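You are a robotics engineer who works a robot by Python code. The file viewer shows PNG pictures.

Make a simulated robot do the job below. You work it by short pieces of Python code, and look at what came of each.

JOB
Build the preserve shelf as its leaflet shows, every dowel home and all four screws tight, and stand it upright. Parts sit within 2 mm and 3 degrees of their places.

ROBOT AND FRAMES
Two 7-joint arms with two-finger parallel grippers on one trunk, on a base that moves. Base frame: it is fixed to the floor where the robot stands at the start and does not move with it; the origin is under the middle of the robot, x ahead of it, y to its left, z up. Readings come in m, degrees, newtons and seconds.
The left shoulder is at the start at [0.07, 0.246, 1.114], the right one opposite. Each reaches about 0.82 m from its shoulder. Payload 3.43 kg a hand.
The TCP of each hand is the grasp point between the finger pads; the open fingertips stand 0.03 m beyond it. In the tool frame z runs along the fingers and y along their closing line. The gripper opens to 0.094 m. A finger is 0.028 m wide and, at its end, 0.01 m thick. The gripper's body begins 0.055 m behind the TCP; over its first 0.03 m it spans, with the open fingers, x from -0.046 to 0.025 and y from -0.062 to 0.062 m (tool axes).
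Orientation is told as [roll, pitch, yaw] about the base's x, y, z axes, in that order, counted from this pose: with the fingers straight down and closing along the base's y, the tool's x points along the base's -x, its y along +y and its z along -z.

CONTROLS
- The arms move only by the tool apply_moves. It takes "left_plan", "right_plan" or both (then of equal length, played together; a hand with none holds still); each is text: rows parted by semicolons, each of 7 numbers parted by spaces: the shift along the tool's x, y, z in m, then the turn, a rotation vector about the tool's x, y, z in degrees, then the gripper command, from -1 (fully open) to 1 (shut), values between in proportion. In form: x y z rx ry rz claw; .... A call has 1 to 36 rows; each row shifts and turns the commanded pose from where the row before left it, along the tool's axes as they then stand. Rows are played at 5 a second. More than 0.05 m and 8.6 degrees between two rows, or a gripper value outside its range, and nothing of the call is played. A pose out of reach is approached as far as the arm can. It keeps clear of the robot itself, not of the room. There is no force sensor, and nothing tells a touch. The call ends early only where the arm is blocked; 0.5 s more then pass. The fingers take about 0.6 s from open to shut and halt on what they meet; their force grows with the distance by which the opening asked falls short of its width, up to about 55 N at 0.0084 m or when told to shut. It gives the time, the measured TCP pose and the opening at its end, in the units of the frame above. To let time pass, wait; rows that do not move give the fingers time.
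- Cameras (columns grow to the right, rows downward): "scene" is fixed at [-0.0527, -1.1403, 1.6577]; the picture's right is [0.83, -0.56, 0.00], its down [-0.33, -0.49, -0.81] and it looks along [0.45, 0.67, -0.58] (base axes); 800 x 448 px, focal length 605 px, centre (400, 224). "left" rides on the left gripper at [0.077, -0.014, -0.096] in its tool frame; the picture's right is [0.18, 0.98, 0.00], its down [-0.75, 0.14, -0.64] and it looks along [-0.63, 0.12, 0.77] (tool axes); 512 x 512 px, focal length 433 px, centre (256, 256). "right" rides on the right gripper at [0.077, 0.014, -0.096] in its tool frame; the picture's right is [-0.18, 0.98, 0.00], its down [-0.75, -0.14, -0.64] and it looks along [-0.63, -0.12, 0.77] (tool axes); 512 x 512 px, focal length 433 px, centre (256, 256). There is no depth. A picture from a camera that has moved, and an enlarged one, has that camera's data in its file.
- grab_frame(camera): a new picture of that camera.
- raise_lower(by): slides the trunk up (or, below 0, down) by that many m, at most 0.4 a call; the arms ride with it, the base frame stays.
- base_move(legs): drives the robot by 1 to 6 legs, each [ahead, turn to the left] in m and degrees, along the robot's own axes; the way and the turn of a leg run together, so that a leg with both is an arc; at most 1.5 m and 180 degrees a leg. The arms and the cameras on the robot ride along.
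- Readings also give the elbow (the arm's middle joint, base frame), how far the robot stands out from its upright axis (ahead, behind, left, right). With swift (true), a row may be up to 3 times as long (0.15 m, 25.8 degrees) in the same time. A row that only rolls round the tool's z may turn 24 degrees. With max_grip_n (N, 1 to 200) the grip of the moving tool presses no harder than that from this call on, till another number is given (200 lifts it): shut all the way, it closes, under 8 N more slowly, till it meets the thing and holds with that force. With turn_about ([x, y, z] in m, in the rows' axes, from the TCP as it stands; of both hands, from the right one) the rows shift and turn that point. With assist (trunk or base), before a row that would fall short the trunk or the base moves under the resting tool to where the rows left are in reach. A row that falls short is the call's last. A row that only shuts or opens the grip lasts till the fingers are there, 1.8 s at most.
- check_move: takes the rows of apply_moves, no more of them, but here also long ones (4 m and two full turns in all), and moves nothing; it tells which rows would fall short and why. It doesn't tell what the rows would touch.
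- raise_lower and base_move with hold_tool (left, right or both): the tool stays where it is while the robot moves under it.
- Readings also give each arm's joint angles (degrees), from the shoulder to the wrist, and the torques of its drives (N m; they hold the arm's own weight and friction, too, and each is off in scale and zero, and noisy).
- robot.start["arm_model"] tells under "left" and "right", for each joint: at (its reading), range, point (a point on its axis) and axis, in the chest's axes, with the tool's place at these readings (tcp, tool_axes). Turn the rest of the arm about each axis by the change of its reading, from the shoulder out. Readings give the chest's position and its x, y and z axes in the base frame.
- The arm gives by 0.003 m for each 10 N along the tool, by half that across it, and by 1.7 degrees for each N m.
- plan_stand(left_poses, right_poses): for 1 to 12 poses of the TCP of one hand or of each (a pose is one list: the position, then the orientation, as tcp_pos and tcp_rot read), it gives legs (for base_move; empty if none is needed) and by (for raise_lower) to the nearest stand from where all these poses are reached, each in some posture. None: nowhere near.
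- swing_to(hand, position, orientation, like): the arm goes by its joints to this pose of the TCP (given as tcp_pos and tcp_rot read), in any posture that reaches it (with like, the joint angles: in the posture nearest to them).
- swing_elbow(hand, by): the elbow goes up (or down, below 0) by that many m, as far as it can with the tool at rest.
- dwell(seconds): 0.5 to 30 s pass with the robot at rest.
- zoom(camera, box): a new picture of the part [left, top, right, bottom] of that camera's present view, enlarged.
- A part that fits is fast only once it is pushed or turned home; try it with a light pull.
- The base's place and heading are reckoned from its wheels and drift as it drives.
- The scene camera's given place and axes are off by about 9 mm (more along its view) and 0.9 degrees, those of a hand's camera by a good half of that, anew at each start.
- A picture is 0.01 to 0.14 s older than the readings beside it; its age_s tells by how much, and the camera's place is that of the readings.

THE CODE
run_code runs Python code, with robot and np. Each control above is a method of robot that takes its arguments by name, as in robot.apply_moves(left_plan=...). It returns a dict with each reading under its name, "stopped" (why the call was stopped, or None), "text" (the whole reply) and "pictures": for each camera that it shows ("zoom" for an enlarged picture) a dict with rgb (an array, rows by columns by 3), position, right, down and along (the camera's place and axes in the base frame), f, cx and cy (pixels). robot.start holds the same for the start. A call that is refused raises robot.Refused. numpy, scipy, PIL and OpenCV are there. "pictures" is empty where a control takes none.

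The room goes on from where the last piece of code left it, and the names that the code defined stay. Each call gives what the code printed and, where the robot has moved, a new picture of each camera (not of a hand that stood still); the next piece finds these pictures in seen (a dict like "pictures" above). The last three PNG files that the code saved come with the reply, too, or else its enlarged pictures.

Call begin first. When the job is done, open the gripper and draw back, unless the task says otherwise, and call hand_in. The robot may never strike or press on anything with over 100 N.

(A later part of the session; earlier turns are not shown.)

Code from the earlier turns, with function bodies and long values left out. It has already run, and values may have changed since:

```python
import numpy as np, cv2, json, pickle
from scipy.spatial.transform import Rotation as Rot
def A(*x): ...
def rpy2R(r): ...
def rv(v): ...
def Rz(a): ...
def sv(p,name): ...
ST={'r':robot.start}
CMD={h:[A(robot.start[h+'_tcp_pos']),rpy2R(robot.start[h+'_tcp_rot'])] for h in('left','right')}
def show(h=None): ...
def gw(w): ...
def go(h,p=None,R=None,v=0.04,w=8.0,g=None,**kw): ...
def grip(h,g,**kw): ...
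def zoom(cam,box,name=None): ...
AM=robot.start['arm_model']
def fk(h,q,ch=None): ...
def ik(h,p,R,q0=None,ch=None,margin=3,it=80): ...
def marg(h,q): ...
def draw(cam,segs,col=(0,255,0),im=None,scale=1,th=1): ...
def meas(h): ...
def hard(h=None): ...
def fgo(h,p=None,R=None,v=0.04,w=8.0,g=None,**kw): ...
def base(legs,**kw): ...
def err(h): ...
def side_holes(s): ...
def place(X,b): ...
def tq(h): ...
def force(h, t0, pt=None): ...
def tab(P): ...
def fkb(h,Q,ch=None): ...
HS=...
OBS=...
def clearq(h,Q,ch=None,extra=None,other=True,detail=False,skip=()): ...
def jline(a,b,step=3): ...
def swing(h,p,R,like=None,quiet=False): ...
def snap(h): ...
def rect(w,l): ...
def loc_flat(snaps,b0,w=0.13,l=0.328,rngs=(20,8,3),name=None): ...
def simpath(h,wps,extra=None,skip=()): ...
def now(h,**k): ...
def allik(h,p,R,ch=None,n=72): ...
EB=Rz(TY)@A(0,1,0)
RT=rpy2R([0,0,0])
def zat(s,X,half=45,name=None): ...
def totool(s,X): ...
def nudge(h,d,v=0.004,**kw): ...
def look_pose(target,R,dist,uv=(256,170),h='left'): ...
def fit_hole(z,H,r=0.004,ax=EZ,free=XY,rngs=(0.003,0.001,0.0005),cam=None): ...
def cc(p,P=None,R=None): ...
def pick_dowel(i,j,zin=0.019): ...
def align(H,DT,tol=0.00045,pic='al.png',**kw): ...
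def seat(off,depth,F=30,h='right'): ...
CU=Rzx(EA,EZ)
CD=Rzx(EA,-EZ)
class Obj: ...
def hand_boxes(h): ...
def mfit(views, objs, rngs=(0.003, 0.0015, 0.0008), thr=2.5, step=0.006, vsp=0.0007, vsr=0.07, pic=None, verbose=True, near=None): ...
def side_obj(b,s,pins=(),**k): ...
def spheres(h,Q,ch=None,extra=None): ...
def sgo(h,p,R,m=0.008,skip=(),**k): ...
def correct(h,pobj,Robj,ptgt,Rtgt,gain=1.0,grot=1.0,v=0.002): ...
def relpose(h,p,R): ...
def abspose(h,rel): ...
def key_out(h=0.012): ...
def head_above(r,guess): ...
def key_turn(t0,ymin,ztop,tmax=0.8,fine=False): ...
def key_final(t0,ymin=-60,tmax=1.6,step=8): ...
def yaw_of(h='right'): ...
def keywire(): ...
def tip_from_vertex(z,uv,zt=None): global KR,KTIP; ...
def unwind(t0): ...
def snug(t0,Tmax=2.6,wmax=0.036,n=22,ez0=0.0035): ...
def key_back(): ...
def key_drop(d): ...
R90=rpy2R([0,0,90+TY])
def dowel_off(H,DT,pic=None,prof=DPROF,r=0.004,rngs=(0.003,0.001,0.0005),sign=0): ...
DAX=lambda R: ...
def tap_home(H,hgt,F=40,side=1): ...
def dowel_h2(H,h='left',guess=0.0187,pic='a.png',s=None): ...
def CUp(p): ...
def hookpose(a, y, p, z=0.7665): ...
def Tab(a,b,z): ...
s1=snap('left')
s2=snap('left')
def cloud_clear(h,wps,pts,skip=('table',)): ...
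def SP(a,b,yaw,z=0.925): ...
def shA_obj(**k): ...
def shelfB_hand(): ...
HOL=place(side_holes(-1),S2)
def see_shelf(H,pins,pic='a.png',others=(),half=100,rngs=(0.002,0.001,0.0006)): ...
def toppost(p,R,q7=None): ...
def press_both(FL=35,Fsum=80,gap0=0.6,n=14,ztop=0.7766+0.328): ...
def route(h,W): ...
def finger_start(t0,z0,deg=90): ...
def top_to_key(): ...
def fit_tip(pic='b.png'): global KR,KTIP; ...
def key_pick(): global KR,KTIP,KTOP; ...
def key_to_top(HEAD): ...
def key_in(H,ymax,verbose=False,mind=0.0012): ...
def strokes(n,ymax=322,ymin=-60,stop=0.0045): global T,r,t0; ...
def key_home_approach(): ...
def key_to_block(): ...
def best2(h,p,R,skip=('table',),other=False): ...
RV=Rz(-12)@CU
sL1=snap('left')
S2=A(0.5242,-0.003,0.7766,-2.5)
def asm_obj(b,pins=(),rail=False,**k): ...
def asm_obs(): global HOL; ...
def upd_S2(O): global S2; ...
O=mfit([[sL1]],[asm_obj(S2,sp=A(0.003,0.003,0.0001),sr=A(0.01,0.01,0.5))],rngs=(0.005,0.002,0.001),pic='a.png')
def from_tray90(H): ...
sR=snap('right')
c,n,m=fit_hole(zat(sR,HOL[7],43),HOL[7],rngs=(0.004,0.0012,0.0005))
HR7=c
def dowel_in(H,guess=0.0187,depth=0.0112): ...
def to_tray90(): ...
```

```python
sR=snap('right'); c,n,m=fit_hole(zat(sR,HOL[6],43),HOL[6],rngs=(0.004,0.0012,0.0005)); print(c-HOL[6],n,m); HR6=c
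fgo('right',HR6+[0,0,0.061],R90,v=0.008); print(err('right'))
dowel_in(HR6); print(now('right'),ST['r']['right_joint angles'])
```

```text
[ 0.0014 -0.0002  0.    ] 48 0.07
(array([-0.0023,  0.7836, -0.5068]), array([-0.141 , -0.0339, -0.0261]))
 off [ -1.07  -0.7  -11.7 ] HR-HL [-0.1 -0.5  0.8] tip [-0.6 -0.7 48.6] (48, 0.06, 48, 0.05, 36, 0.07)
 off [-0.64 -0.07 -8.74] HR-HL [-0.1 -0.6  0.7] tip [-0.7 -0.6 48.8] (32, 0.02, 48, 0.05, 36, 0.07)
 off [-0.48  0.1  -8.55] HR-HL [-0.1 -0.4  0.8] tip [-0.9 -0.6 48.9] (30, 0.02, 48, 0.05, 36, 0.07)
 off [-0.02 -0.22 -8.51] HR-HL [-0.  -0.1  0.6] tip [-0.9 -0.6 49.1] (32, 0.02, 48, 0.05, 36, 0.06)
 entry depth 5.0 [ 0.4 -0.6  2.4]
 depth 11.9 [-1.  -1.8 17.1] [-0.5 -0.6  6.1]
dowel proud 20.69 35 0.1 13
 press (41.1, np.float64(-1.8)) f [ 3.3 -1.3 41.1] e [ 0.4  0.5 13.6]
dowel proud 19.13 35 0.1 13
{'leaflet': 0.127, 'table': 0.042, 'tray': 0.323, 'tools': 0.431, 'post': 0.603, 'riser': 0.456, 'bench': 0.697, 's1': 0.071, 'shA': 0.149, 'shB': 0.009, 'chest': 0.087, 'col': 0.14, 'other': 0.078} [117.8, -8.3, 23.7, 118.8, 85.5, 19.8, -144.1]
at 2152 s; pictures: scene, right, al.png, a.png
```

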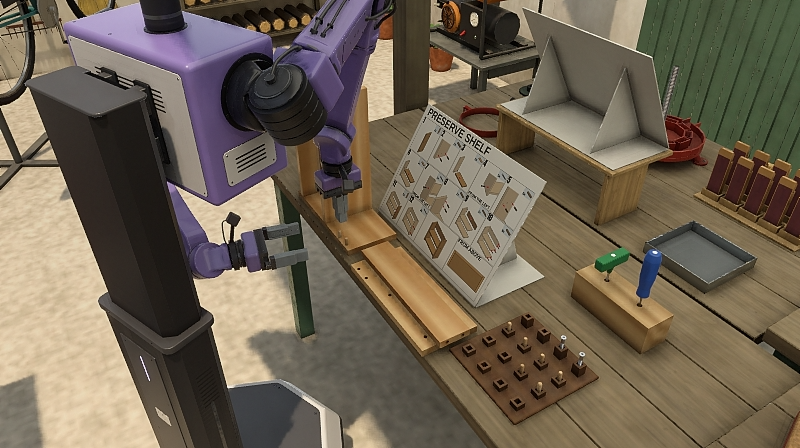

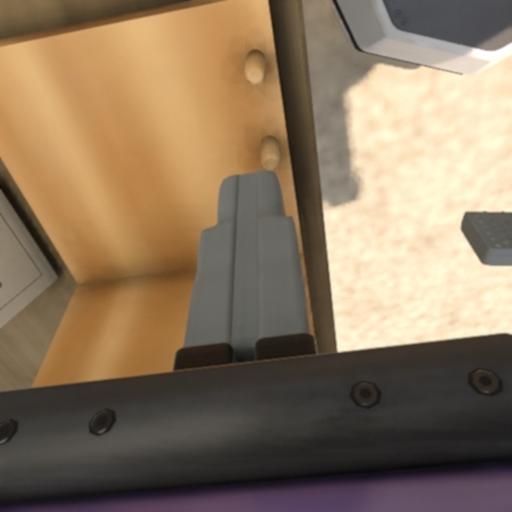

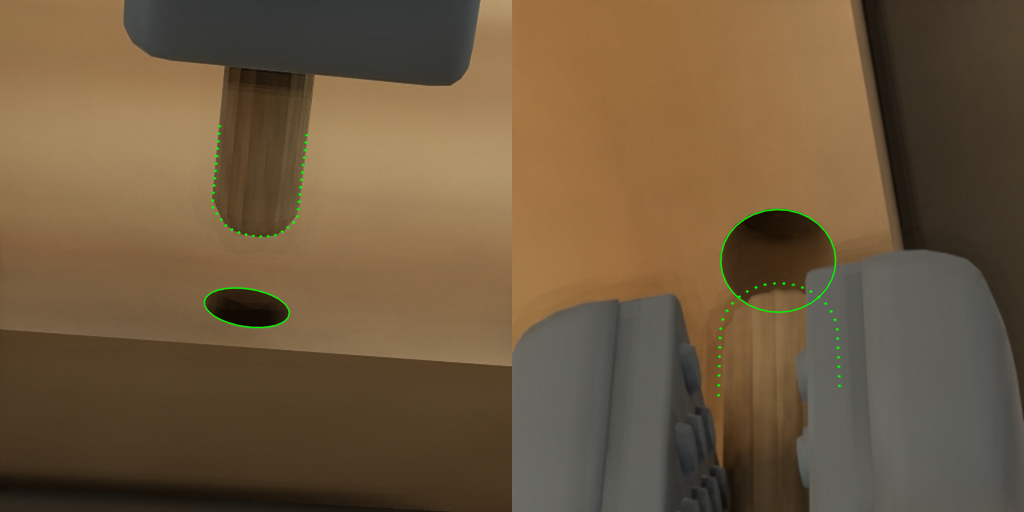

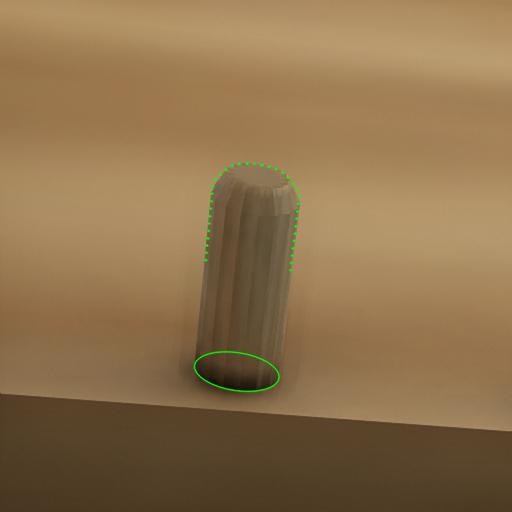

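```python
p=CMD['right'][0]; sgo('right',A(p[0],p[1]-0.03,0.885),R90,v=0.01); sgo('right',A(0.47,-0.22,0.92),R90)
sgo('left',A(0.36,0.0,0.82),CU,v=0.02); sgo('left',A(0.36,0.16,0.84),CU,v=0.03)
grip('right',-1); sgo('right',A(0.50,-0.25,0.98),R90); s1=snap('right'); sgo('right',A(0.50,-0.40,0.98),R90); s2=snap('right'); print(ST['r']['right_joint angles'])
RL=loc_flat([s1,s2],A(0.494,-0.35,0.7925,-2.5),w=0.07,rngs=(25,8,3)); print(tab(RL[:3]))
sv(np.concatenate([draw(cc(s),[place(A(e),RL) for e in rect(0.07,0.328)]) for s in(s1,s2)],1),'a.png')
```

```text
Traceback (most recent call last):
  File "code223", line 3, in <module>
    grip('right',-1); sgo('right',A(0.50,-0.25,0.98),R90); s1=snap('right'); sgo('right',A(0.50,-0.40,0.98),R90); s2=snap('right'); print(ST['r']['right_joint angles'])
                      ~~~^^^^^^^^^^^^^^^^^^^^^^^^^^^^^^^^
RuntimeError: right hand would fall short: row 1 (row 1: joint 4 at its end (1 is at the shoulder); short by 0.025 m and 0.0 degrees; the last pose is in reach with the trunk moved by -0.2 m; with assist the robot looks for a place from which the rows are in reach)
at 2158 s; pictures: scene, right, left
```

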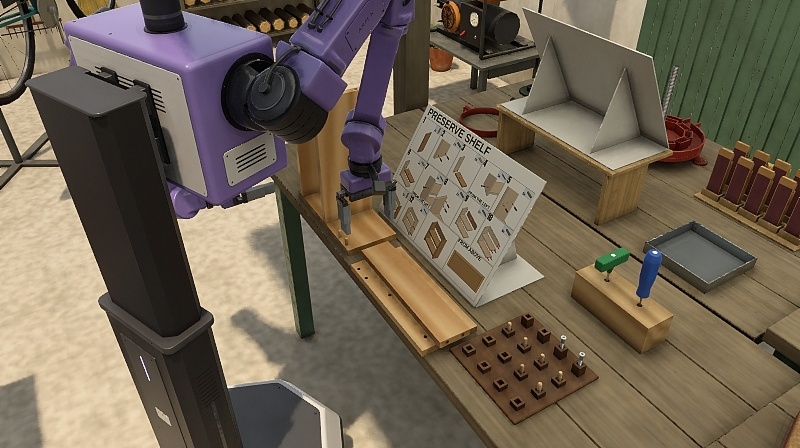

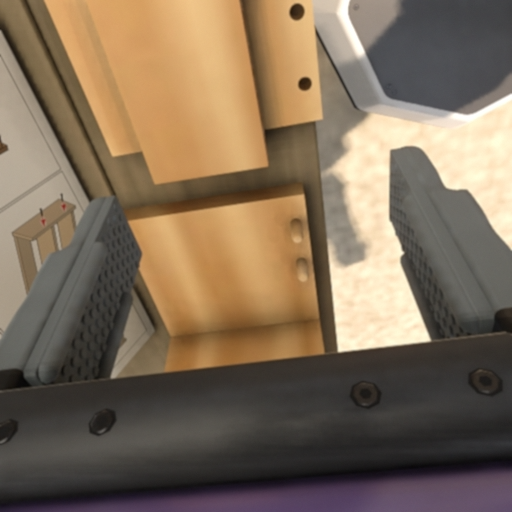

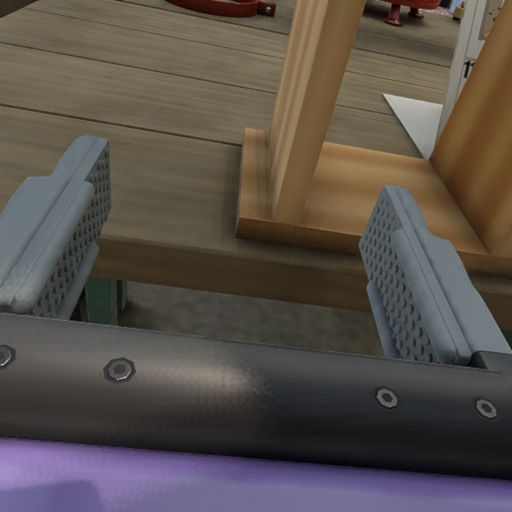

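```python
s1=snap('right'); sgo('right',A(0.50,-0.36,0.89),R90); s2=snap('right'); sgo('right',A(0.51,-0.50,0.91),R90,skip=('tray',)); s3=snap('right'); print(ST['r']['right_joint angles'])
RL=loc_flat([s1,s2,s3],A(0.494,-0.35,0.7925,-2.5),w=0.07,rngs=(20,8,3)); print(tab(RL[:3]))
sv(np.concatenate([draw(cc(s),[place(A(e),RL) for e in rect(0.07,0.328)]) for s in(s1,s2,s3)],1),'a.png')
```

```text
[148.1, 36.7, -46.1, 128.6, 22.9, -5.4, -143.5]
flat [ 0.4969 -0.3477  0.7925 -2.9948] n [20 13 20 30] med 0.64
[ 0.0639 -0.3453  0.7925]
at 2161 s; pictures: scene, right, left, a.png
```

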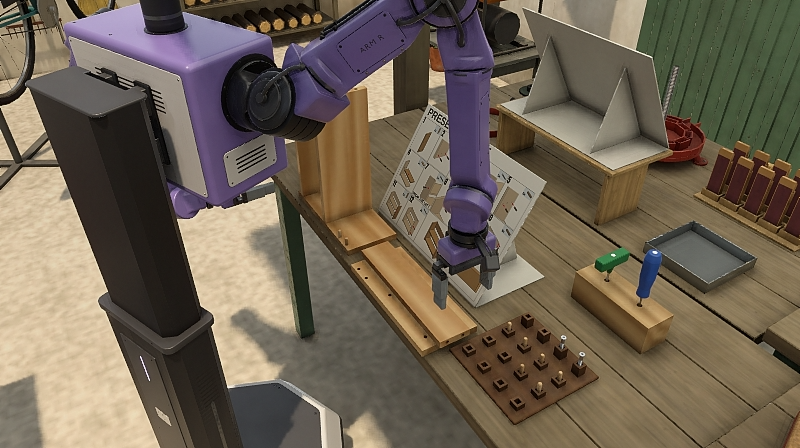

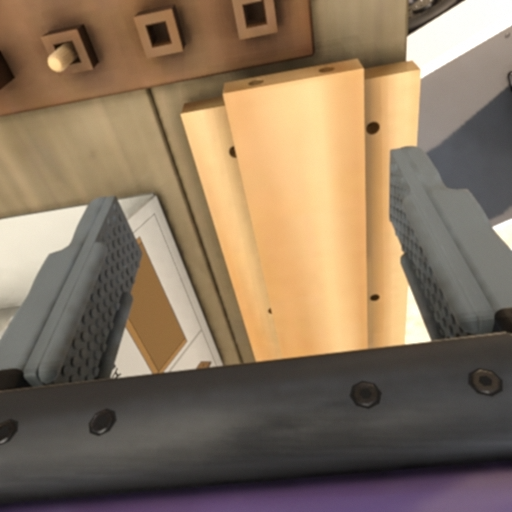

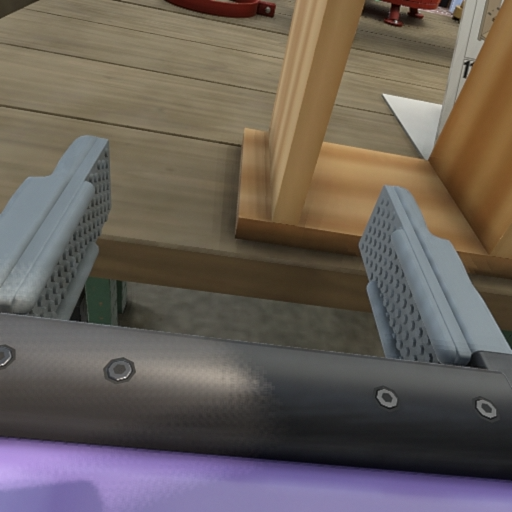

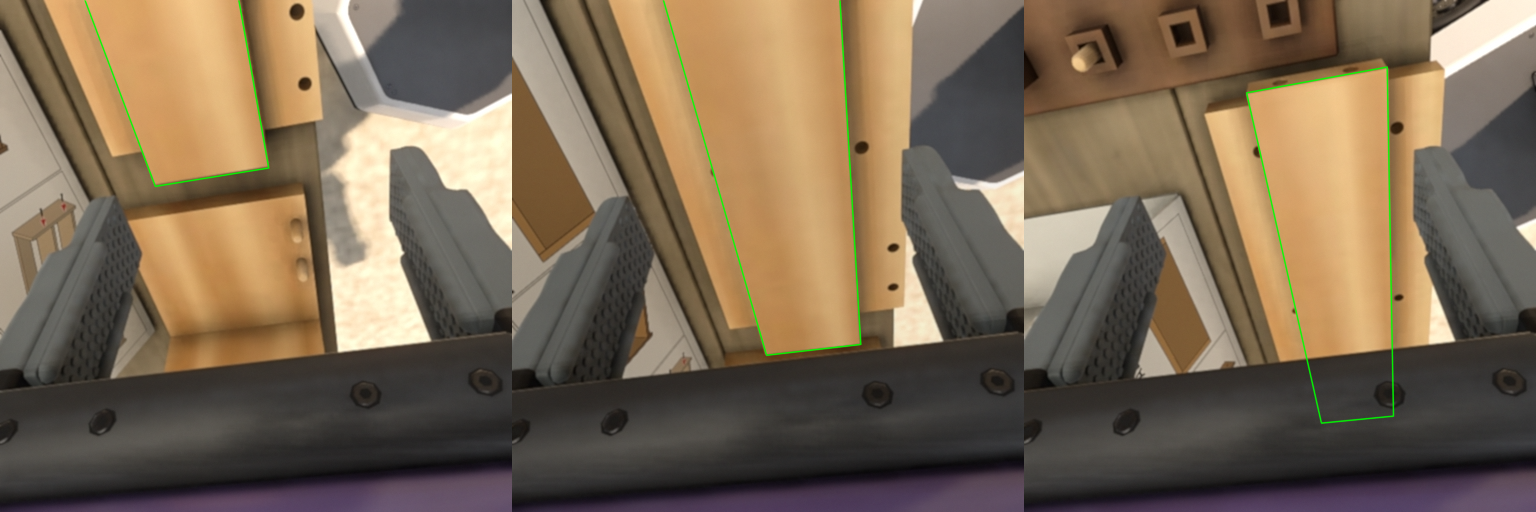

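```python
def clear_load(h,Q,extra,skip=()):
    c=clearq(h,Q,extra=extra,skip=skip); S,r=spheres(h,Q,None,extra); n=len(HS); m=len(extra)
    own=(np.linalg.norm(S[:,n:n+m,None]-S[:,None,n+m:],axis=-1)-r[n:n+m,None]-r[n+m:]).min((1,2)); return np.minimum(c,own+0.01)
def jplan2(h,q0,q1,extra,m=0.03,n=3000,seed=0,k=6,wrot=0.0):
    rg=A(AM[h]['range']); rs=np.random.RandomState(seed); m=min(m,clear_load(h,q0[None],extra)[0]-0.003,clear_load(h,q1[None],extra)[0]-0.003)
    def cost(W):
        Q=np.concatenate([jline(a,b,4) for a,b in zip(W,W[1:])]); C=clear_load(h,Q,extra); c=C.min(); p,T,pts=fkb(h,Q)
        return 30*max(0,m-c)+10*np.maximum(0,m-C).mean()+np.linalg.norm(np.diff(p,axis=0),axis=1).sum()+0.2*np.linalg.norm(np.diff(pts[:,3],axis=0),axis=1).sum()+0.0005*np.linalg.norm(np.diff(Q,axis=0),axis=1).sum()+0.1*np.linalg.norm(np.diff(T,axis=0),axis=(1,2)).sum(),c
    W=list(q0+np.linspace(0,1,k)[:,None]*(q1-q0)); bst,c=cost(W)
    for it in range(n):
        V=[w.copy() for w in W]; d=rs.randn(7)*rs.choice([3,10,25])*(rs.rand(7)<0.5); i=rs.randint(1,k-1); j=rs.randint(i,k-1)
        for t in range(i,j+1): V[t]=np.clip(V[t]+d,rg[:,0]+8,rg[:,1]-8)
        b,c_=cost(V)
        if b<bst: W,bst,c=V,b,c_
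    Q=np.concatenate([jline(a,b) for a,b in zip(W,W[1:])]); p=fkb(h,Q)[0]
    print('cost',round(bst,2),'clear',round(c,3),'want',round(m,3),'tcp box',p.min(0).round(2),p.max(0).round(2)); return W,c>=m-0.003
RP=rpy2R([0,0,90+RL[3]]); OFF=0.03
RX=np.array([[x-OFF,y,0.024,0.024] for x in np.linspace(-0.15,0.15,9) for y in(-0.017,0.017)])
pl=A(0.47,-0.40,0.90); qs,e=ik('right',pl,RP); print(qs.round(),e)
tH=tab(HOL[6]/2+HOL[7]/2); pg=Tab(tH[0]-0.024-0.05,tH[1]-0.03,0.7766+0.04+0.164-OFF)
Q=allik('right',pg,CD,n=72); PL={}
for nm,ref in (('w-',[-5,28,104,116,134,-126,138]),('w+',[0,29,99,116,-136,132,-135])):
    q1=Q[np.linalg.norm(Q-ref,axis=1).argmin()]; print(nm,q1.round(),clear_load('right',q1[None],RX))
    q0=qs if nm=='w+' else qs
    PL[nm]=jplan2('right',q0,q1,RX,n=2000)
    for w in PL[nm][0]: p,R=fk('right',w); print('   ',w.round(),p.round(2),R[:,2].round(1),R[:,0].round(1))
```

```text
[ 143.   36.  -31.  141.   25.   13. -143.] 0.005039555033773882
w- [ -14.   29.  102.  118.  129. -129.  139.] [0.0242]
cost 1.87 clear 0.016 want 0.021 tcp box [ 0.27 -0.4   0.87] [ 0.47 -0.12  0.95]
    [ 143.   36.  -31.  141.   25.   13. -143.] [ 0.47 -0.4   0.9 ] [-0.  0. -1.] [-0.1 -1.  -0. ]
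    [101.  44. -13. 132.  57. -48. -94.] [ 0.28 -0.27  0.9 ] [-0.6  0.7 -0.4] [-0.8 -0.5  0.2]
    [ 63.  62.  30. 123.  63. -59. -31.] [ 0.31 -0.16  0.91] [-0.2  1.  -0. ] [-0.3 -0.   0.9]
    [  38.   48.   46.  106.   87. -104.   27.] [ 0.33 -0.15  0.91] [0.2 0.9 0.4] [ 0.5 -0.5  0.8]
    [  21.   41.   64.  100.  104. -128.   73.] [ 0.35 -0.15  0.92] [0.5 0.6 0.6] [ 0.7 -0.7  0.1]
    [ -14.   29.  102.  118.  129. -129.  139.] [ 0.39 -0.14  0.95] [ 1. -0.  0.] [ 0.  0. -1.]
w+ [  -9.   29.   97.  118. -146.  136. -139.] [0.0241]
cost 1.49 clear 0.013 want 0.021 tcp box [ 0.39 -0.41  0.88] [ 0.6  -0.14  0.97]
    [ 143.   36.  -31.  141.   25.   13. -143.] [ 0.47 -0.4   0.9 ] [-0.  0. -1.] [-0.1 -1.  -0. ]
    [ 133.   55.  -23.  136.  -37.   73. -128.] [ 0.59 -0.4   0.9 ] [ 0.7 -0.  -0.7] [-0.1 -1.  -0.1]
    [  96.   58.   32.  136.  -29.   99. -137.] [ 0.59 -0.25  0.91] [ 0.8 -0.  -0.6] [-0.4 -0.8 -0.4]
    [  70.   63.   58.  136.  -44.  113. -149.] [ 0.59 -0.23  0.92] [ 0.8 -0.1 -0.6] [-0.4 -0.8 -0.5]
    [  37.   52.   74.  136. -107.  141. -145.] [ 0.51 -0.17  0.97] [ 1.   0.1 -0.1] [-0.1 -0.3 -1. ]
    [  -9.   29.   97.  118. -146.  136. -139.] [ 0.39 -0.14  0.95] [ 1. -0.  0.] [ 0.  0. -1.]
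at 2161 s; pictures: none, as the robot has not moved
```

```python
G=A(RL[0],RL[1],0.8085)+RP[:,0]*OFF
grip('right',gw(0.088)); sgo('right',G+[0,0,0.04],RP,skip=('s1','table','tray'),v=0.02); print(ST['r']['right_joint angles'],err('right'))
s=snap('right'); RL2=loc_flat([s],RL,w=0.07,rngs=(8,3)); t=totool(s,RL2[:3]); print(t*1000)
nudge('right',RP[:,1]*(t[1]+0.0005)); fgo('right',A(*CMD['right'][0][:2],0.8085),RP,v=0.006); print(err('right'),meas('right')[0])
sv(draw(cc(s),[place(A(e),RL2) for e in rect(0.07,0.328)]),'a.png')
```

```text
[127.8, 40.1, -16.2, 132.2, 29.8, 19.3, -146.9] (array([-0.6939,  0.7454, -0.1369]), array([-0.28  ,  0.0554, -0.067 ]))
flat [ 0.497  -0.348   0.7925 -3.1457] n [ 0  0  0 10] med 0.02
[-29.4683  -0.258   55.36  ]
(array([ 0.5514,  0.9832, -0.3549]), array([-0.2158,  0.0541, -0.0113])) [ 0.4956 -0.3767  0.8081]
at 2166 s; pictures: scene, right, a.png
```

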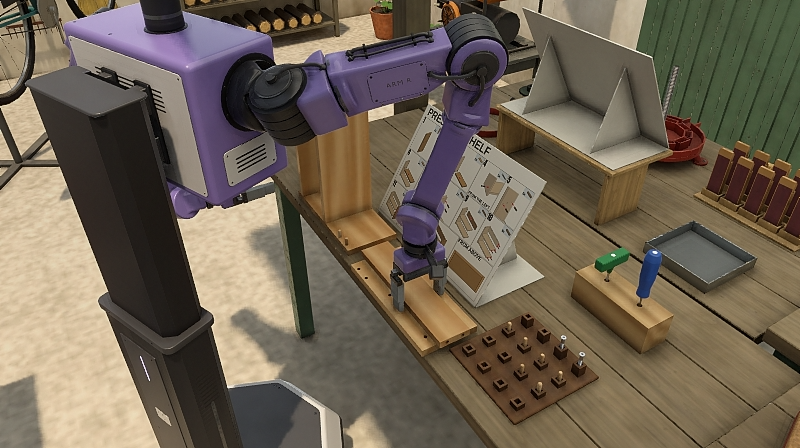

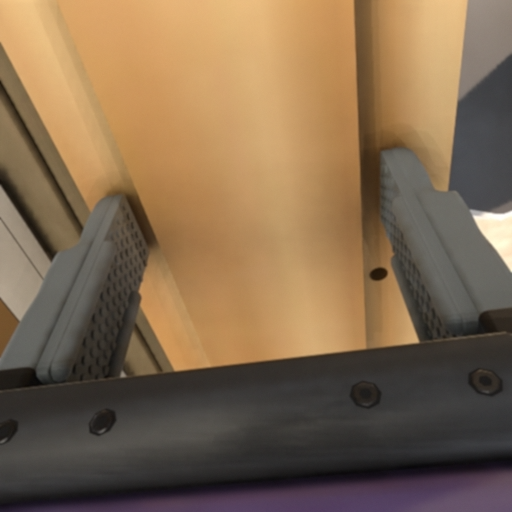

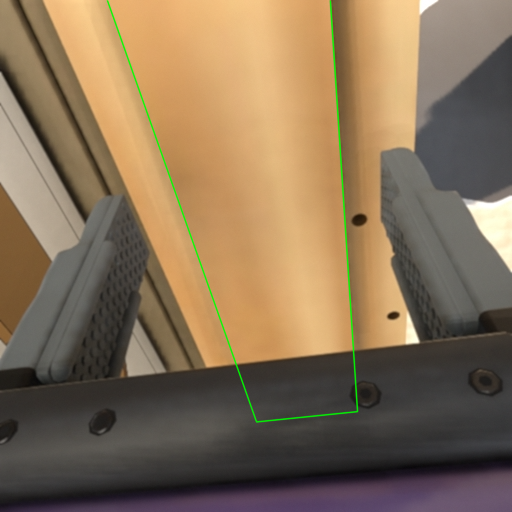

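```python
grip('right',1,max_grip_n=200); go('right'); print(ST['r']['right_width'])
RELR=relpose('right',A(RL[0],RL[1],0.7845),Rz(RL[3])); print(RELR[0]*1000)
sA=snap('right'); fgo('right',CMD['right'][0]+[0,0,0.02],None,v=0.004); fgo('right',CMD['right'][0]+[0,0,0.045],None,v=0.01); sB=snap('right')
sv(np.concatenate([sA['rgb'],sB['rgb']],1),'a.png'); print(ST['r']['right_width'],ST['r']['right_joint angles'])
zoom('scene',[330,200,510,360],'b.png')
```

```text
0.0695
[-29.1206   0.6907  23.4364]
0.0695 [133.8, 35.9, -19.8, 135.5, 32.6, 15.8, -146.0]
at 2170 s; pictures: scene, right, a.png, b.png
```

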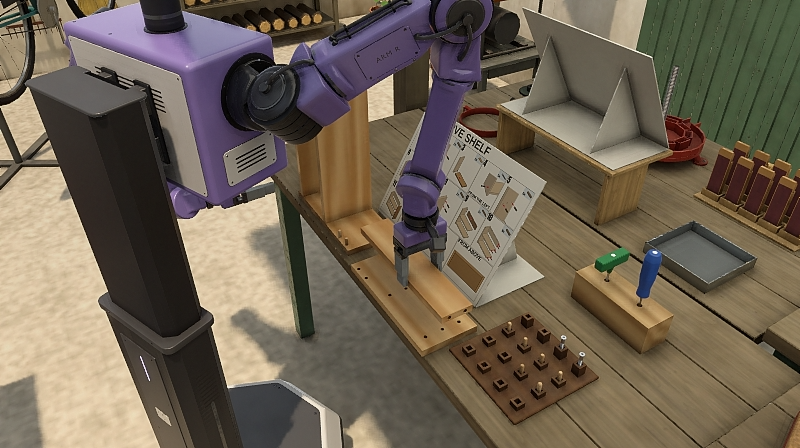

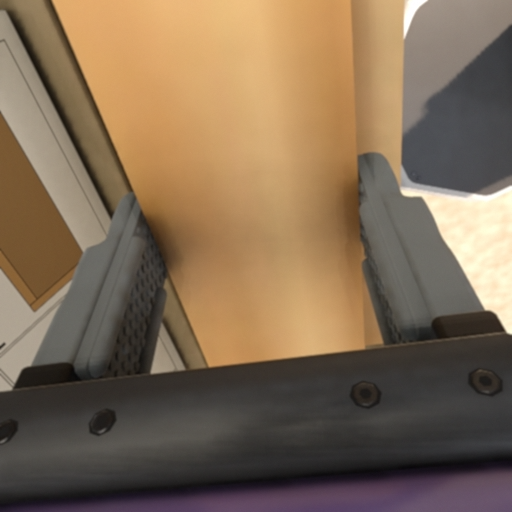

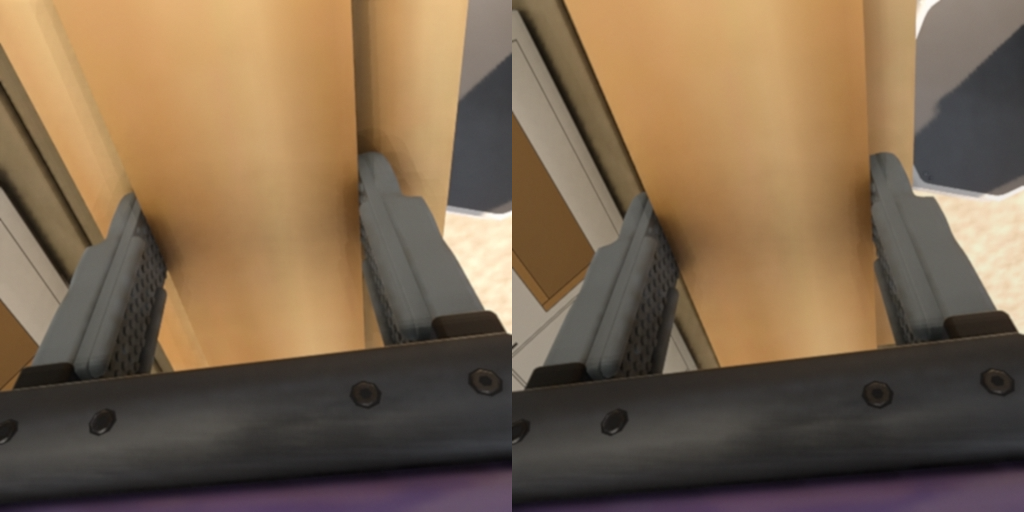

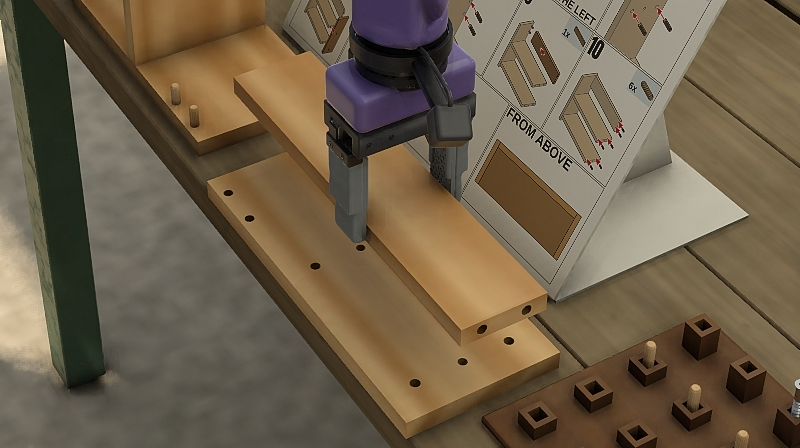

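```python
B0=A(ST['r']['robot x, y, heading']); print(B0)
base([[-0.16,0]]); show()
sgo('left',A(0.30,0.10,0.86),Rz(-20)@CU); sL1=snap('left'); print(ST['r']['left_joint angles'],now('left'))
S2old=S2.copy(); print(S2old)
O=mfit([[sL1]],[asm_obj(S2,pins=(6,7),sp=A(0.005,0.005,0.0001),sr=A(0.01,0.01,0.7))],rngs=(0.008,0.004,0.002,0.001),pic='a.png'); print(O[0][0],Rot.from_matrix(O[0][1]).as_rotvec(degrees=True))
```

```text
[ 0.1281 -0.1218 20.7   ]
base [-0.0263, -0.1789, 20.2]
left [0.207  0.1052 0.8387] [179.1, 89.6, -3.2] w 0.0934 q [17.5, 59.1, 81.0, 105.8, 107.6, -83.7, -18.7] tq [2.69, 6.44, 3.86, 3.99, -0.43, -0.96, -0.02]
right [ 0.3437 -0.4326  0.8737] [0.0, 0.1, 87.2] w 0.0695 q [133.9, 36.1, -20.0, 135.5, 32.4, 15.7, -146.0] tq [9.51, -4.8, 1.07, 0.5, -0.03, 0.1, 0.05]
[37.5, 58.2, 75.9, 101.1, 89.1, -59.4, -8.8] {'leaflet': 0.267, 'table': 0.124, 'tray': 0.567, 'tools': 0.735, 'post': 0.64, 'riser': 0.68, 'bench': 0.984, 's1': 0.25, 'shA': 0.112, 'shB': 0.153, 'chest': 0.208, 'col': 0.269, 'other': 0.416}
[ 0.5258 -0.0019  0.7766 -2.4658]
 fit: [(0, 0, 0, 258, 79)]
  obj 0 d [-2.65  0.11 -0.02  0.   -0.   -0.59] sd [0.72 0.75 0.1  0.01 0.01 0.08]
[ 0.5232 -0.0018  0.7766] [ 0.0001 -0.0016 -3.0531]
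at 2173 s; pictures: scene, right, left, a.png
```

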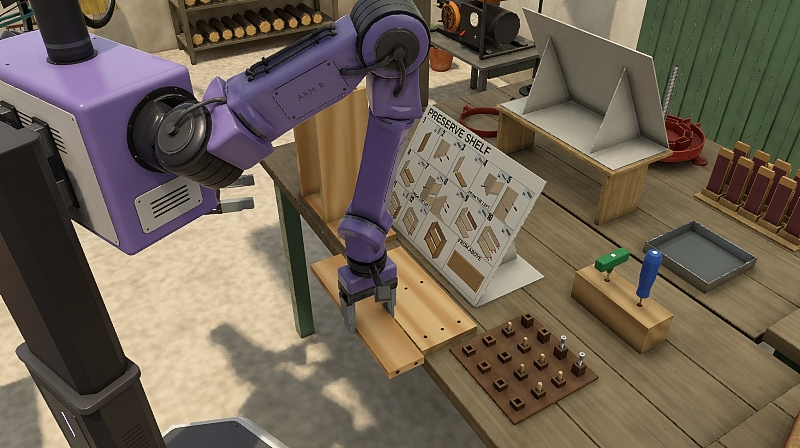

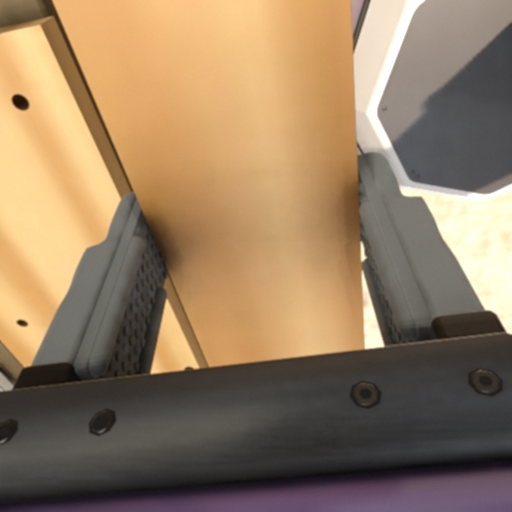

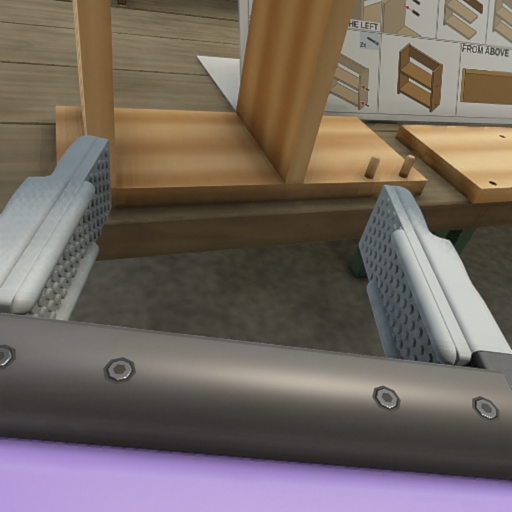

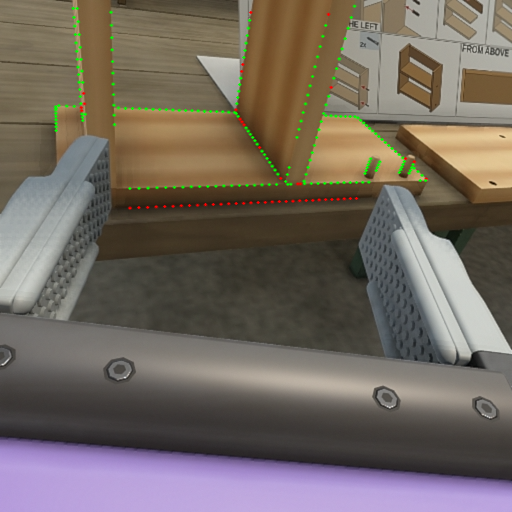

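```python
upd_S2(O[0]); OBS['s1']=([0,-0.51,0.7],[0.135,-0.19,0.779])
sgo('left',A(0.26,0.2,0.86),Rz(-20)@CU)
qs=A(ST['r']['right_joint angles']); HRc=(HOL[6]+HOL[7])/2; tH=tab(HRc)
pg=Tab(tH[0]-0.024-0.05,tH[1]-0.04,0.7766+0.04+0.164-OFF)
pf=Tab(tH[0]-0.024,tH[1],0.7766+0.164-OFF); best2('right',pf,CD); best2('right',pg,CD)
Q=allik('right',pg,CD,n=72); cl=clear_load('right',Q,RX); sc=np.minimum(marg('right',Q).min(1),cl*1000); PL={}
for nm,mk in (('w-',(Q[:,5]<0)&(Q[:,1]<90)),('w+',(Q[:,5]>0)&(Q[:,1]<90))):
    j=np.where(mk)[0][sc[mk].argmax()]; q1=Q[j]; print(nm,q1.round(),cl[j])
    PL[nm]=jplan2('right',qs,q1,RX,m=0.04,n=2000)
    for w in PL[nm][0]: p,R=fk('right',w); print('   ',w.round(),p.round(2),R[:,2].round(1),R[:,0].round(1))
```

```text
S2 [ 0.5232 -0.0018  0.7766 -3.0531]
    s- w- [  14.   20.  110.   96.  146. -110.  134.] marg 18.0 clear 0.025
    s- w+ [  47.   21.   72.   96.  -97.  148. -125.] marg 16.0 clear 0.025
    s- w- [  -3.   24.  118.  112.  132. -106.  123.] marg 29.0 clear 0.072
    s- w+ [  16.   29.  100.  112. -114.  128. -132.] marg 32.0 clear 0.075
w- [  -3.   24.  118.  112.  132. -106.  123.] 0.03795204768284514
cost 1.65 clear 0.037 want 0.035 tcp box [ 0.25 -0.43  0.87] [ 0.38 -0.14  0.96]
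    [ 134.   36.  -20.  136.   32.   16. -146.] [ 0.34 -0.43  0.87] [-0. -0. -1.] [-0.1 -1.   0. ]
    [118.  43.   3. 133.  59. -28. -76.] [ 0.26 -0.22  0.92] [-0.4  0.7 -0.6] [-0.9 -0.3  0.1]
    [ 85.  49.  21. 115.  69. -70. -21.] [ 0.25 -0.19  0.92] [-0.3  1.   0. ] [-0.5 -0.2  0.9]
    [ 57.  51.  44. 103.  77. -93.  16.] [ 0.27 -0.18  0.92] [-0.   0.9  0.4] [ 0.1 -0.4  0.9]
    [  19.   46.   87.   94.   84. -107.   58.] [ 0.31 -0.17  0.93] [0.4 0.7 0.7] [ 0.5 -0.7  0.5]
    [  -3.   24.  118.  112.  132. -106.  123.] [ 0.38 -0.15  0.95] [ 1. -0.  0.] [ 0.  0. -1.]
w+ [  16.   29.  100.  112. -114.  128. -132.] 0.03795280885407951
cost 0.88 clear 0.035 want 0.035 tcp box [ 0.34 -0.43  0.85] [ 0.38 -0.15  0.95]
    [ 134.   36.  -20.  136.   32.   16. -146.] [ 0.34 -0.43  0.87] [-0. -0. -1.] [-0.1 -1.   0. ]
    [ 118.   44.    6.  136.   15.   44. -137.] [ 0.36 -0.33  0.86] [ 0.2  0.1 -1. ] [-0.1 -1.  -0.1]
    [  96.   48.   30.  136.   -4.   79. -136.] [ 0.36 -0.27  0.86] [ 0.5  0.1 -0.9] [-0.3 -0.9 -0.2]
    [  72.   52.   45.  136.  -46.  107. -136.] [ 0.36 -0.24  0.88] [ 0.8  0.2 -0.6] [-0.3 -0.8 -0.5]
    [  37.   48.   75.  127.  -88.  123. -133.] [ 0.37 -0.2   0.91] [ 0.9  0.2 -0.3] [-0.2 -0.4 -0.9]
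    [  16.   29.  100.  112. -114.  128. -132.] [ 0.38 -0.15  0.95] [ 1. -0.  0.] [ 0.  0. -1.]
at 2174 s; pictures: scene, left
```

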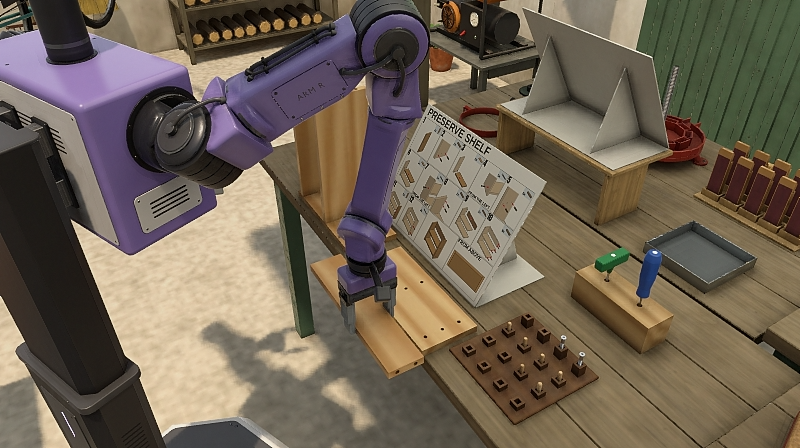

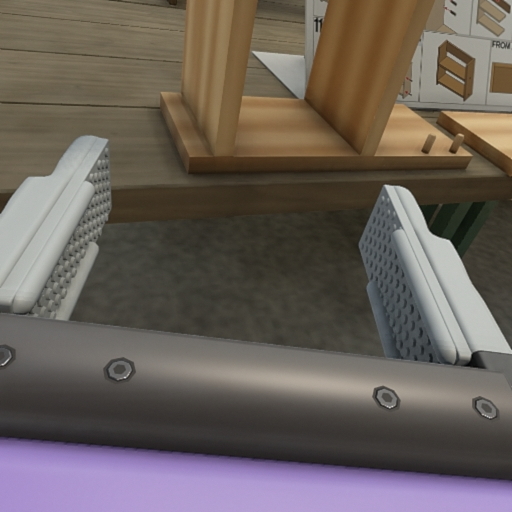

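```python
def route_load(h,W,extra,step=22,m=0.015):
    for b in W:
        for q in jline(A(ST['r'][h+'_joint angles']),b,step)[1:]:
            c=clear_load(h,jline(A(ST['r'][h+'_joint angles']),q),extra).min()
            if c<m: raise RuntimeError('not clear %.3f'%c)
            p,R=fk(h,q); swing(h,p,R,q,True); d=np.abs(A(ST['r'][h+'_joint angles'])-q).max()
            if d>15: print('posture differs',q.round(),ST['r'][h+'_joint angles'])
    print(h,'q',ST['r'][h+'_joint angles'],ST['r'][h+'_width'])
WRAIL=PL['w+'][0]; route_load('right',WRAIL[1:],RX); go('right',pg,CD); hard('right'); print(err('right'))
```

```text
right q [16.7, 29.6, 99.1, 112.4, -114.4, 128.9, -132.3] 0.0695
(array([0., 0., 0.]), array([0., 0., 0.]))
at 2187 s; pictures: scene, right, left
```

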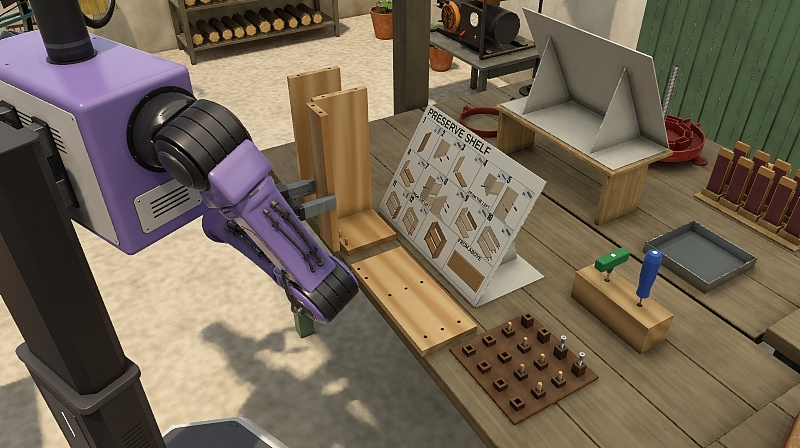

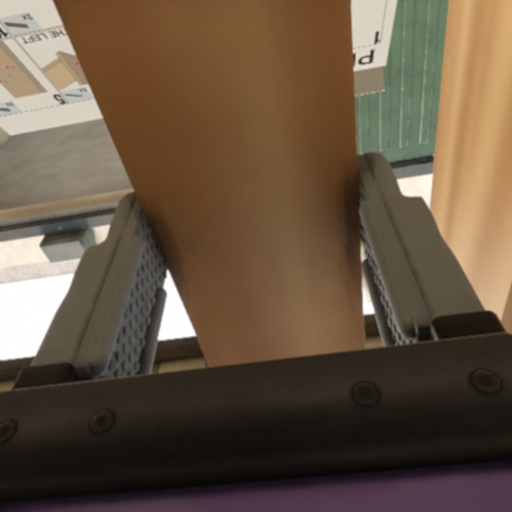

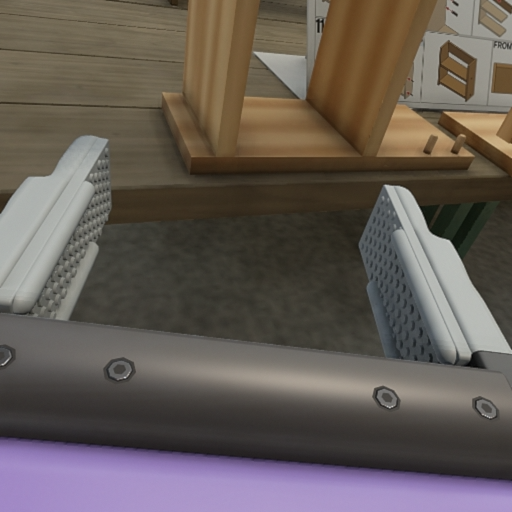

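```python
def rail_obj(p,R,**k): return Obj(p,R,[(A(0,0,0.164),A(.008,.035,.164))],**k)
RELR=(A(0.164-0.0291,-0.0005,0.0234),np.c_[[0,0,1],[0,1,0],[-1,0,0]].astype(float))
def hand_for(h,rel,p,R): Q=R@rel[1].T; return A(p)-Q@rel[0],Q
p,R=hand_for('right',RELR,HRc+[0,0,0.036],Rz(S2[3])); print(p,simpath('right',[(p,R)],extra=RX,skip=('table',)))
fgo('right',p,R,v=0.01); print(ST['r']['right_joint angles'])
t=tab(HRc); OBS['rail']=(A(t[0]-0.01,t[1]-0.036,0.76),A(t[0]+0.01,t[1]+0.036,1.15))
VS=[]
for yaw,dist in ((-58,0.27),(-30,0.30)):
    R=Rz(yaw)@rv(EB*(-4))@CU; P=look_pose(HRc+[0,0,0.02],R,dist,(290,120)); print(P,simpath('left',[(P,R)]))
    sgo('left',P,R,m=0.015); v=[snap('left')]; v.append(zat(v[0],HRc+[0,0,0.025],70)); VS.append(v)
vr=[snap('right')]
O=mfit([vr]+VS,[asm_obj(S2,pins=(6,7),sp=A(0.001,0.001,0.0001),sr=A(0.01,0.01,0.2)),rail_obj(*abspose('right',RELR),sp=0.002,sr=0.7),hand_boxes('right')],pic='a.png')
upd_S2(O[0]); HRc=(HOL[6]+HOL[7])/2; print((O[1][0]-HRc)*1000,Rot.from_matrix(O[1][1]@Rz(-S2[3])).as_rotvec(degrees=True))
```

```text
[ 0.437  -0.1069  0.9475] {'leaflet': 0.129, 'tray': 0.214, 'tools': 0.448, 'post': 0.652, 'riser': 0.538, 'bench': 0.449, 's1': 0.041, 'shA': 0.163, 'shB': 0.024, 'chest': 0.083, 'col': 0.209, 'other': 0.185}
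[25.5, 23.9, 99.6, 102.5, -103.3, 124.8, -127.5]
[0.413  0.0306 0.801 ] {'leaflet': 0.123, 'table': -0.002, 'tray': 0.492, 'tools': 0.636, 'post': 0.563, 'riser': 0.546, 'bench': 0.923, 's1': 0.175, 'shA': 0.014, 'shB': 0.03, 'rail': 0.079, 'chest': 0.135, 'col': 0.236, 'other': 0.062}
Traceback (most recent call last):
  File "code231", line 10, in <module>
    sgo('left',P,R,m=0.015); v=[snap('left')]; v.append(zat(v[0],HRc+[0,0,0.025],70)); VS.append(v)
    ~~~^^^^^^^^^^^^^^^^^^^^
RuntimeError: too close {'table': -0.002, 'shA': 0.014}
at 2189 s; pictures: scene, right
```

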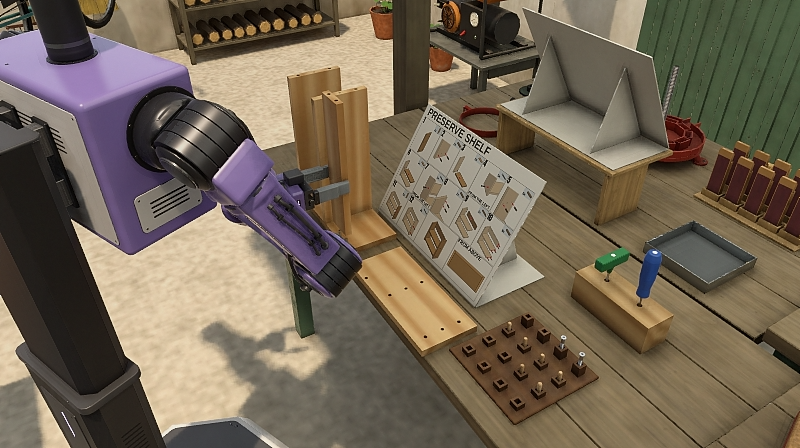

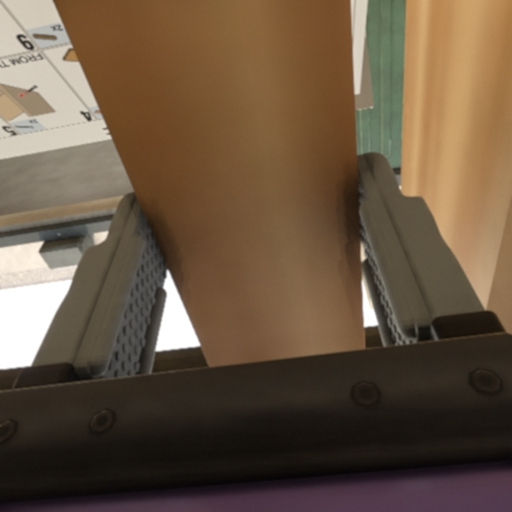

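```python
grip('left',gw(0.05)); VS=[]
for yaw,dist in ((-28,0.33),(-55,0.32)):
    R=Rz(yaw)@rv(EB*(0))@CU; P=look_pose(HRc+[0,0,0.02],R,dist,(270,110)); print(P,simpath('left',[(P,R)]))
    sgo('left',P,R,m=0.015); v=[snap('left')]; v.append(zat(v[0],HRc+[0,0,0.025],62)); VS.append(v)
vr=[snap('right')]
O=mfit([vr]+VS,[asm_obj(S2,pins=(6,7),sp=A(0.001,0.001,0.0001),sr=A(0.01,0.01,0.2)),rail_obj(*abspose('right',RELR),sp=0.002,sr=0.7),hand_boxes('right')],pic='a.png')
upd_S2(O[0]); HRc=(HOL[6]+HOL[7])/2; print((O[1][0]-HRc)*1000,Rot.from_matrix(O[1][1]@Rz(-S2[3])).as_rotvec(degrees=True))
```

```text
[0.2963 0.0117 0.8294] {'leaflet': 0.256, 'table': 0.116, 'tray': 0.5, 'tools': 0.684, 'post': 0.663, 'riser': 0.686, 'bench': 0.916, 's1': 0.209, 'shA': 0.134, 'shB': 0.118, 'rail': 0.143, 'chest': 0.186, 'col': 0.257, 'other': 0.031}
[0.373  0.0647 0.8259] {'leaflet': 0.187, 'table': 0.047, 'tray': 0.506, 'tools': 0.683, 'post': 0.589, 'riser': 0.606, 'bench': 0.925, 's1': 0.209, 'shA': 0.055, 'shB': 0.071, 'rail': 0.124, 'chest': 0.17, 'col': 0.257, 'other': 0.038}
 fit: [(1, 0, 0, 155, 77), (1, 0, 1, 36, 66), (1, 1, 0, 107, 97), (1, 1, 1, 53, 88), (2, 0, 0, 121, 79), (2, 0, 1, 36, 75), (2, 1, 0, 99, 100), (2, 1, 1, 55, 94)]
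  obj 0 d [ 0.1  -0.01 -0.03 -0.   -0.   -0.03] sd [0.45 0.46 0.1  0.01 0.01 0.06]
  obj 1 d [ 0.05 -0.27  1.3  -0.01 -0.1   0.23] sd [0.47 0.46 0.13 0.1  0.24 0.1 ]
S2 [ 0.5233 -0.0018  0.7766 -3.0798]
[ 0.6241  0.8867 37.4577] [0.2215 0.012  0.1949]
at 2192 s; pictures: scene, left, a.png
```

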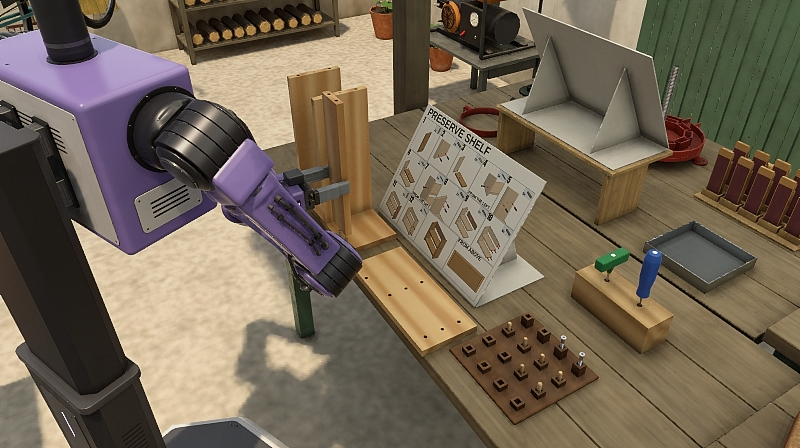

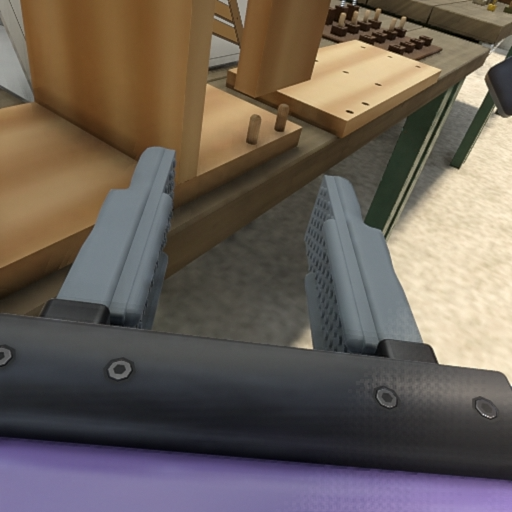

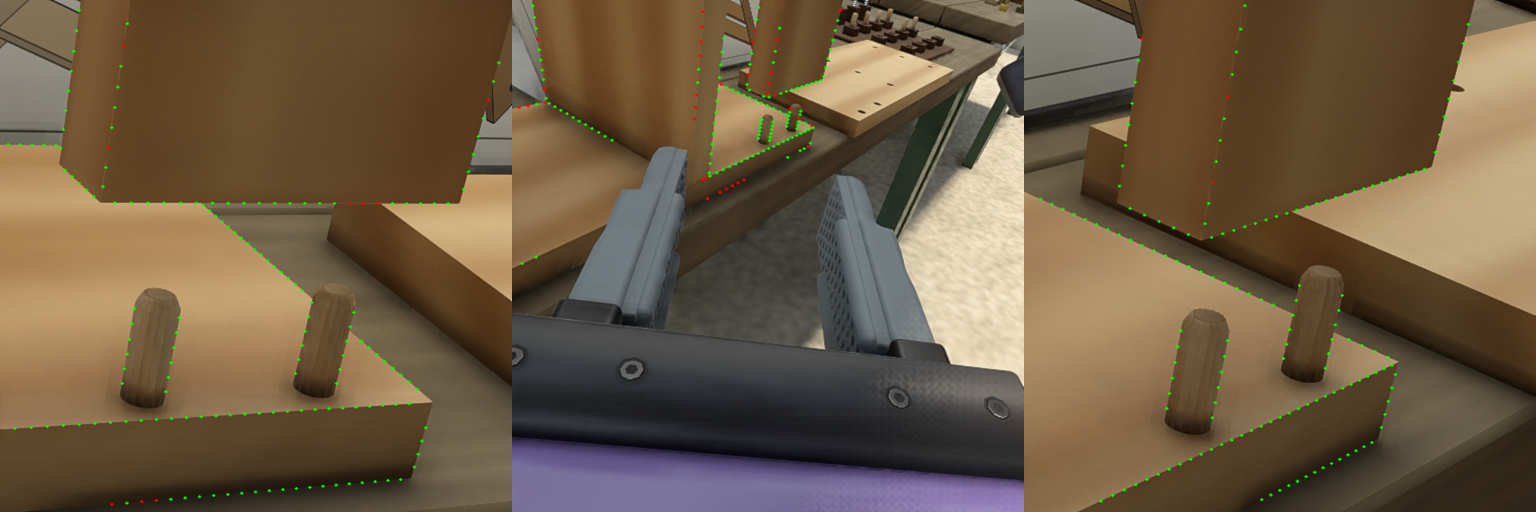

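```python
RELR=relpose('right',*O[1])
def see_rail(pic='a.png'):
    v=[snap('left')]; v.append(zat(v[0],HRc+[0,0,0.02],62)); p,R=abspose('right',RELR)
    O=mfit([v],[asm_obj(S2,pins=(6,7)),rail_obj(p,R,sp=0.0007,sr=0.12),hand_boxes('right')],pic=pic,rngs=(0.002,0.001,0.0006),verbose=False)
    d=Rz(-S2[3])@(O[1][0]-HRc)*1000; a=Rot.from_matrix(O[1][1]@Rz(-S2[3])).as_rotvec(degrees=True); print(' rail off',d.round(2),a.round(2)); return O[1],d,a
correct('right',*O[1],HRc+[0,0,0.0235],Rz(S2[3]),v=0.003)
for k in range(5):
    o,d,a=see_rail()
    if np.hypot(*d[:2])<0.45 and abs(a[2])<0.4: break
    correct('right',*o,HRc+[0,0,0.0225],Rz(S2[3]),gain=0.6,grot=0.6)
zc0=CMD['right'][0][2]-d[2]*1e-3; tR=tq('right')
for i in range(4):
    nudge('right',[0,0,-0.003],v=0.001,tol=0.03); F=force('right',tR); print('cmd gap %.1f'%((CMD['right'][0][2]-zc0)*1000),err('right')[0].round(1),F[0],end=''); o,d,a=see_rail()
    if F[0][2]>15: break
```

```text
rail off [-0.26 -0.66 23.25] [0.22 0.02 0.11]
 rail off [ 0.75 -0.22 22.49] [-0.04 -0.31 -0.29]
 rail off [-0.15 -0.11 22.67] [ 0.01 -0.15 -0.29]
cmd gap 19.7 [ 0.7 -0.6  0.6] [ 0.  -2.6  2.1] rail off [ 0.58  0.09 19.96] [ 0.06 -0.15 -0.24]
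cmd gap 16.7 [1.  0.3 0.5] [-0.5 -4.6  2.9] rail off [ 0.69  0.4  16.84] [ 0.01 -0.17 -0.24]
cmd gap 13.7 [-0.  -0.1  2.8] [-0.1 -4.5  8.5] rail off [ 0.31 -0.38 15.96] [-0.08 -0.11  0.08]
cmd gap 10.7 [-0.8 -0.1  4. ] [-1.  -4.2 13.3] rail off [ 0.42 -0.61 14.92] [-0.08 -0.21  0.09]
at 2199 s; pictures: scene, right, left, a.png
```

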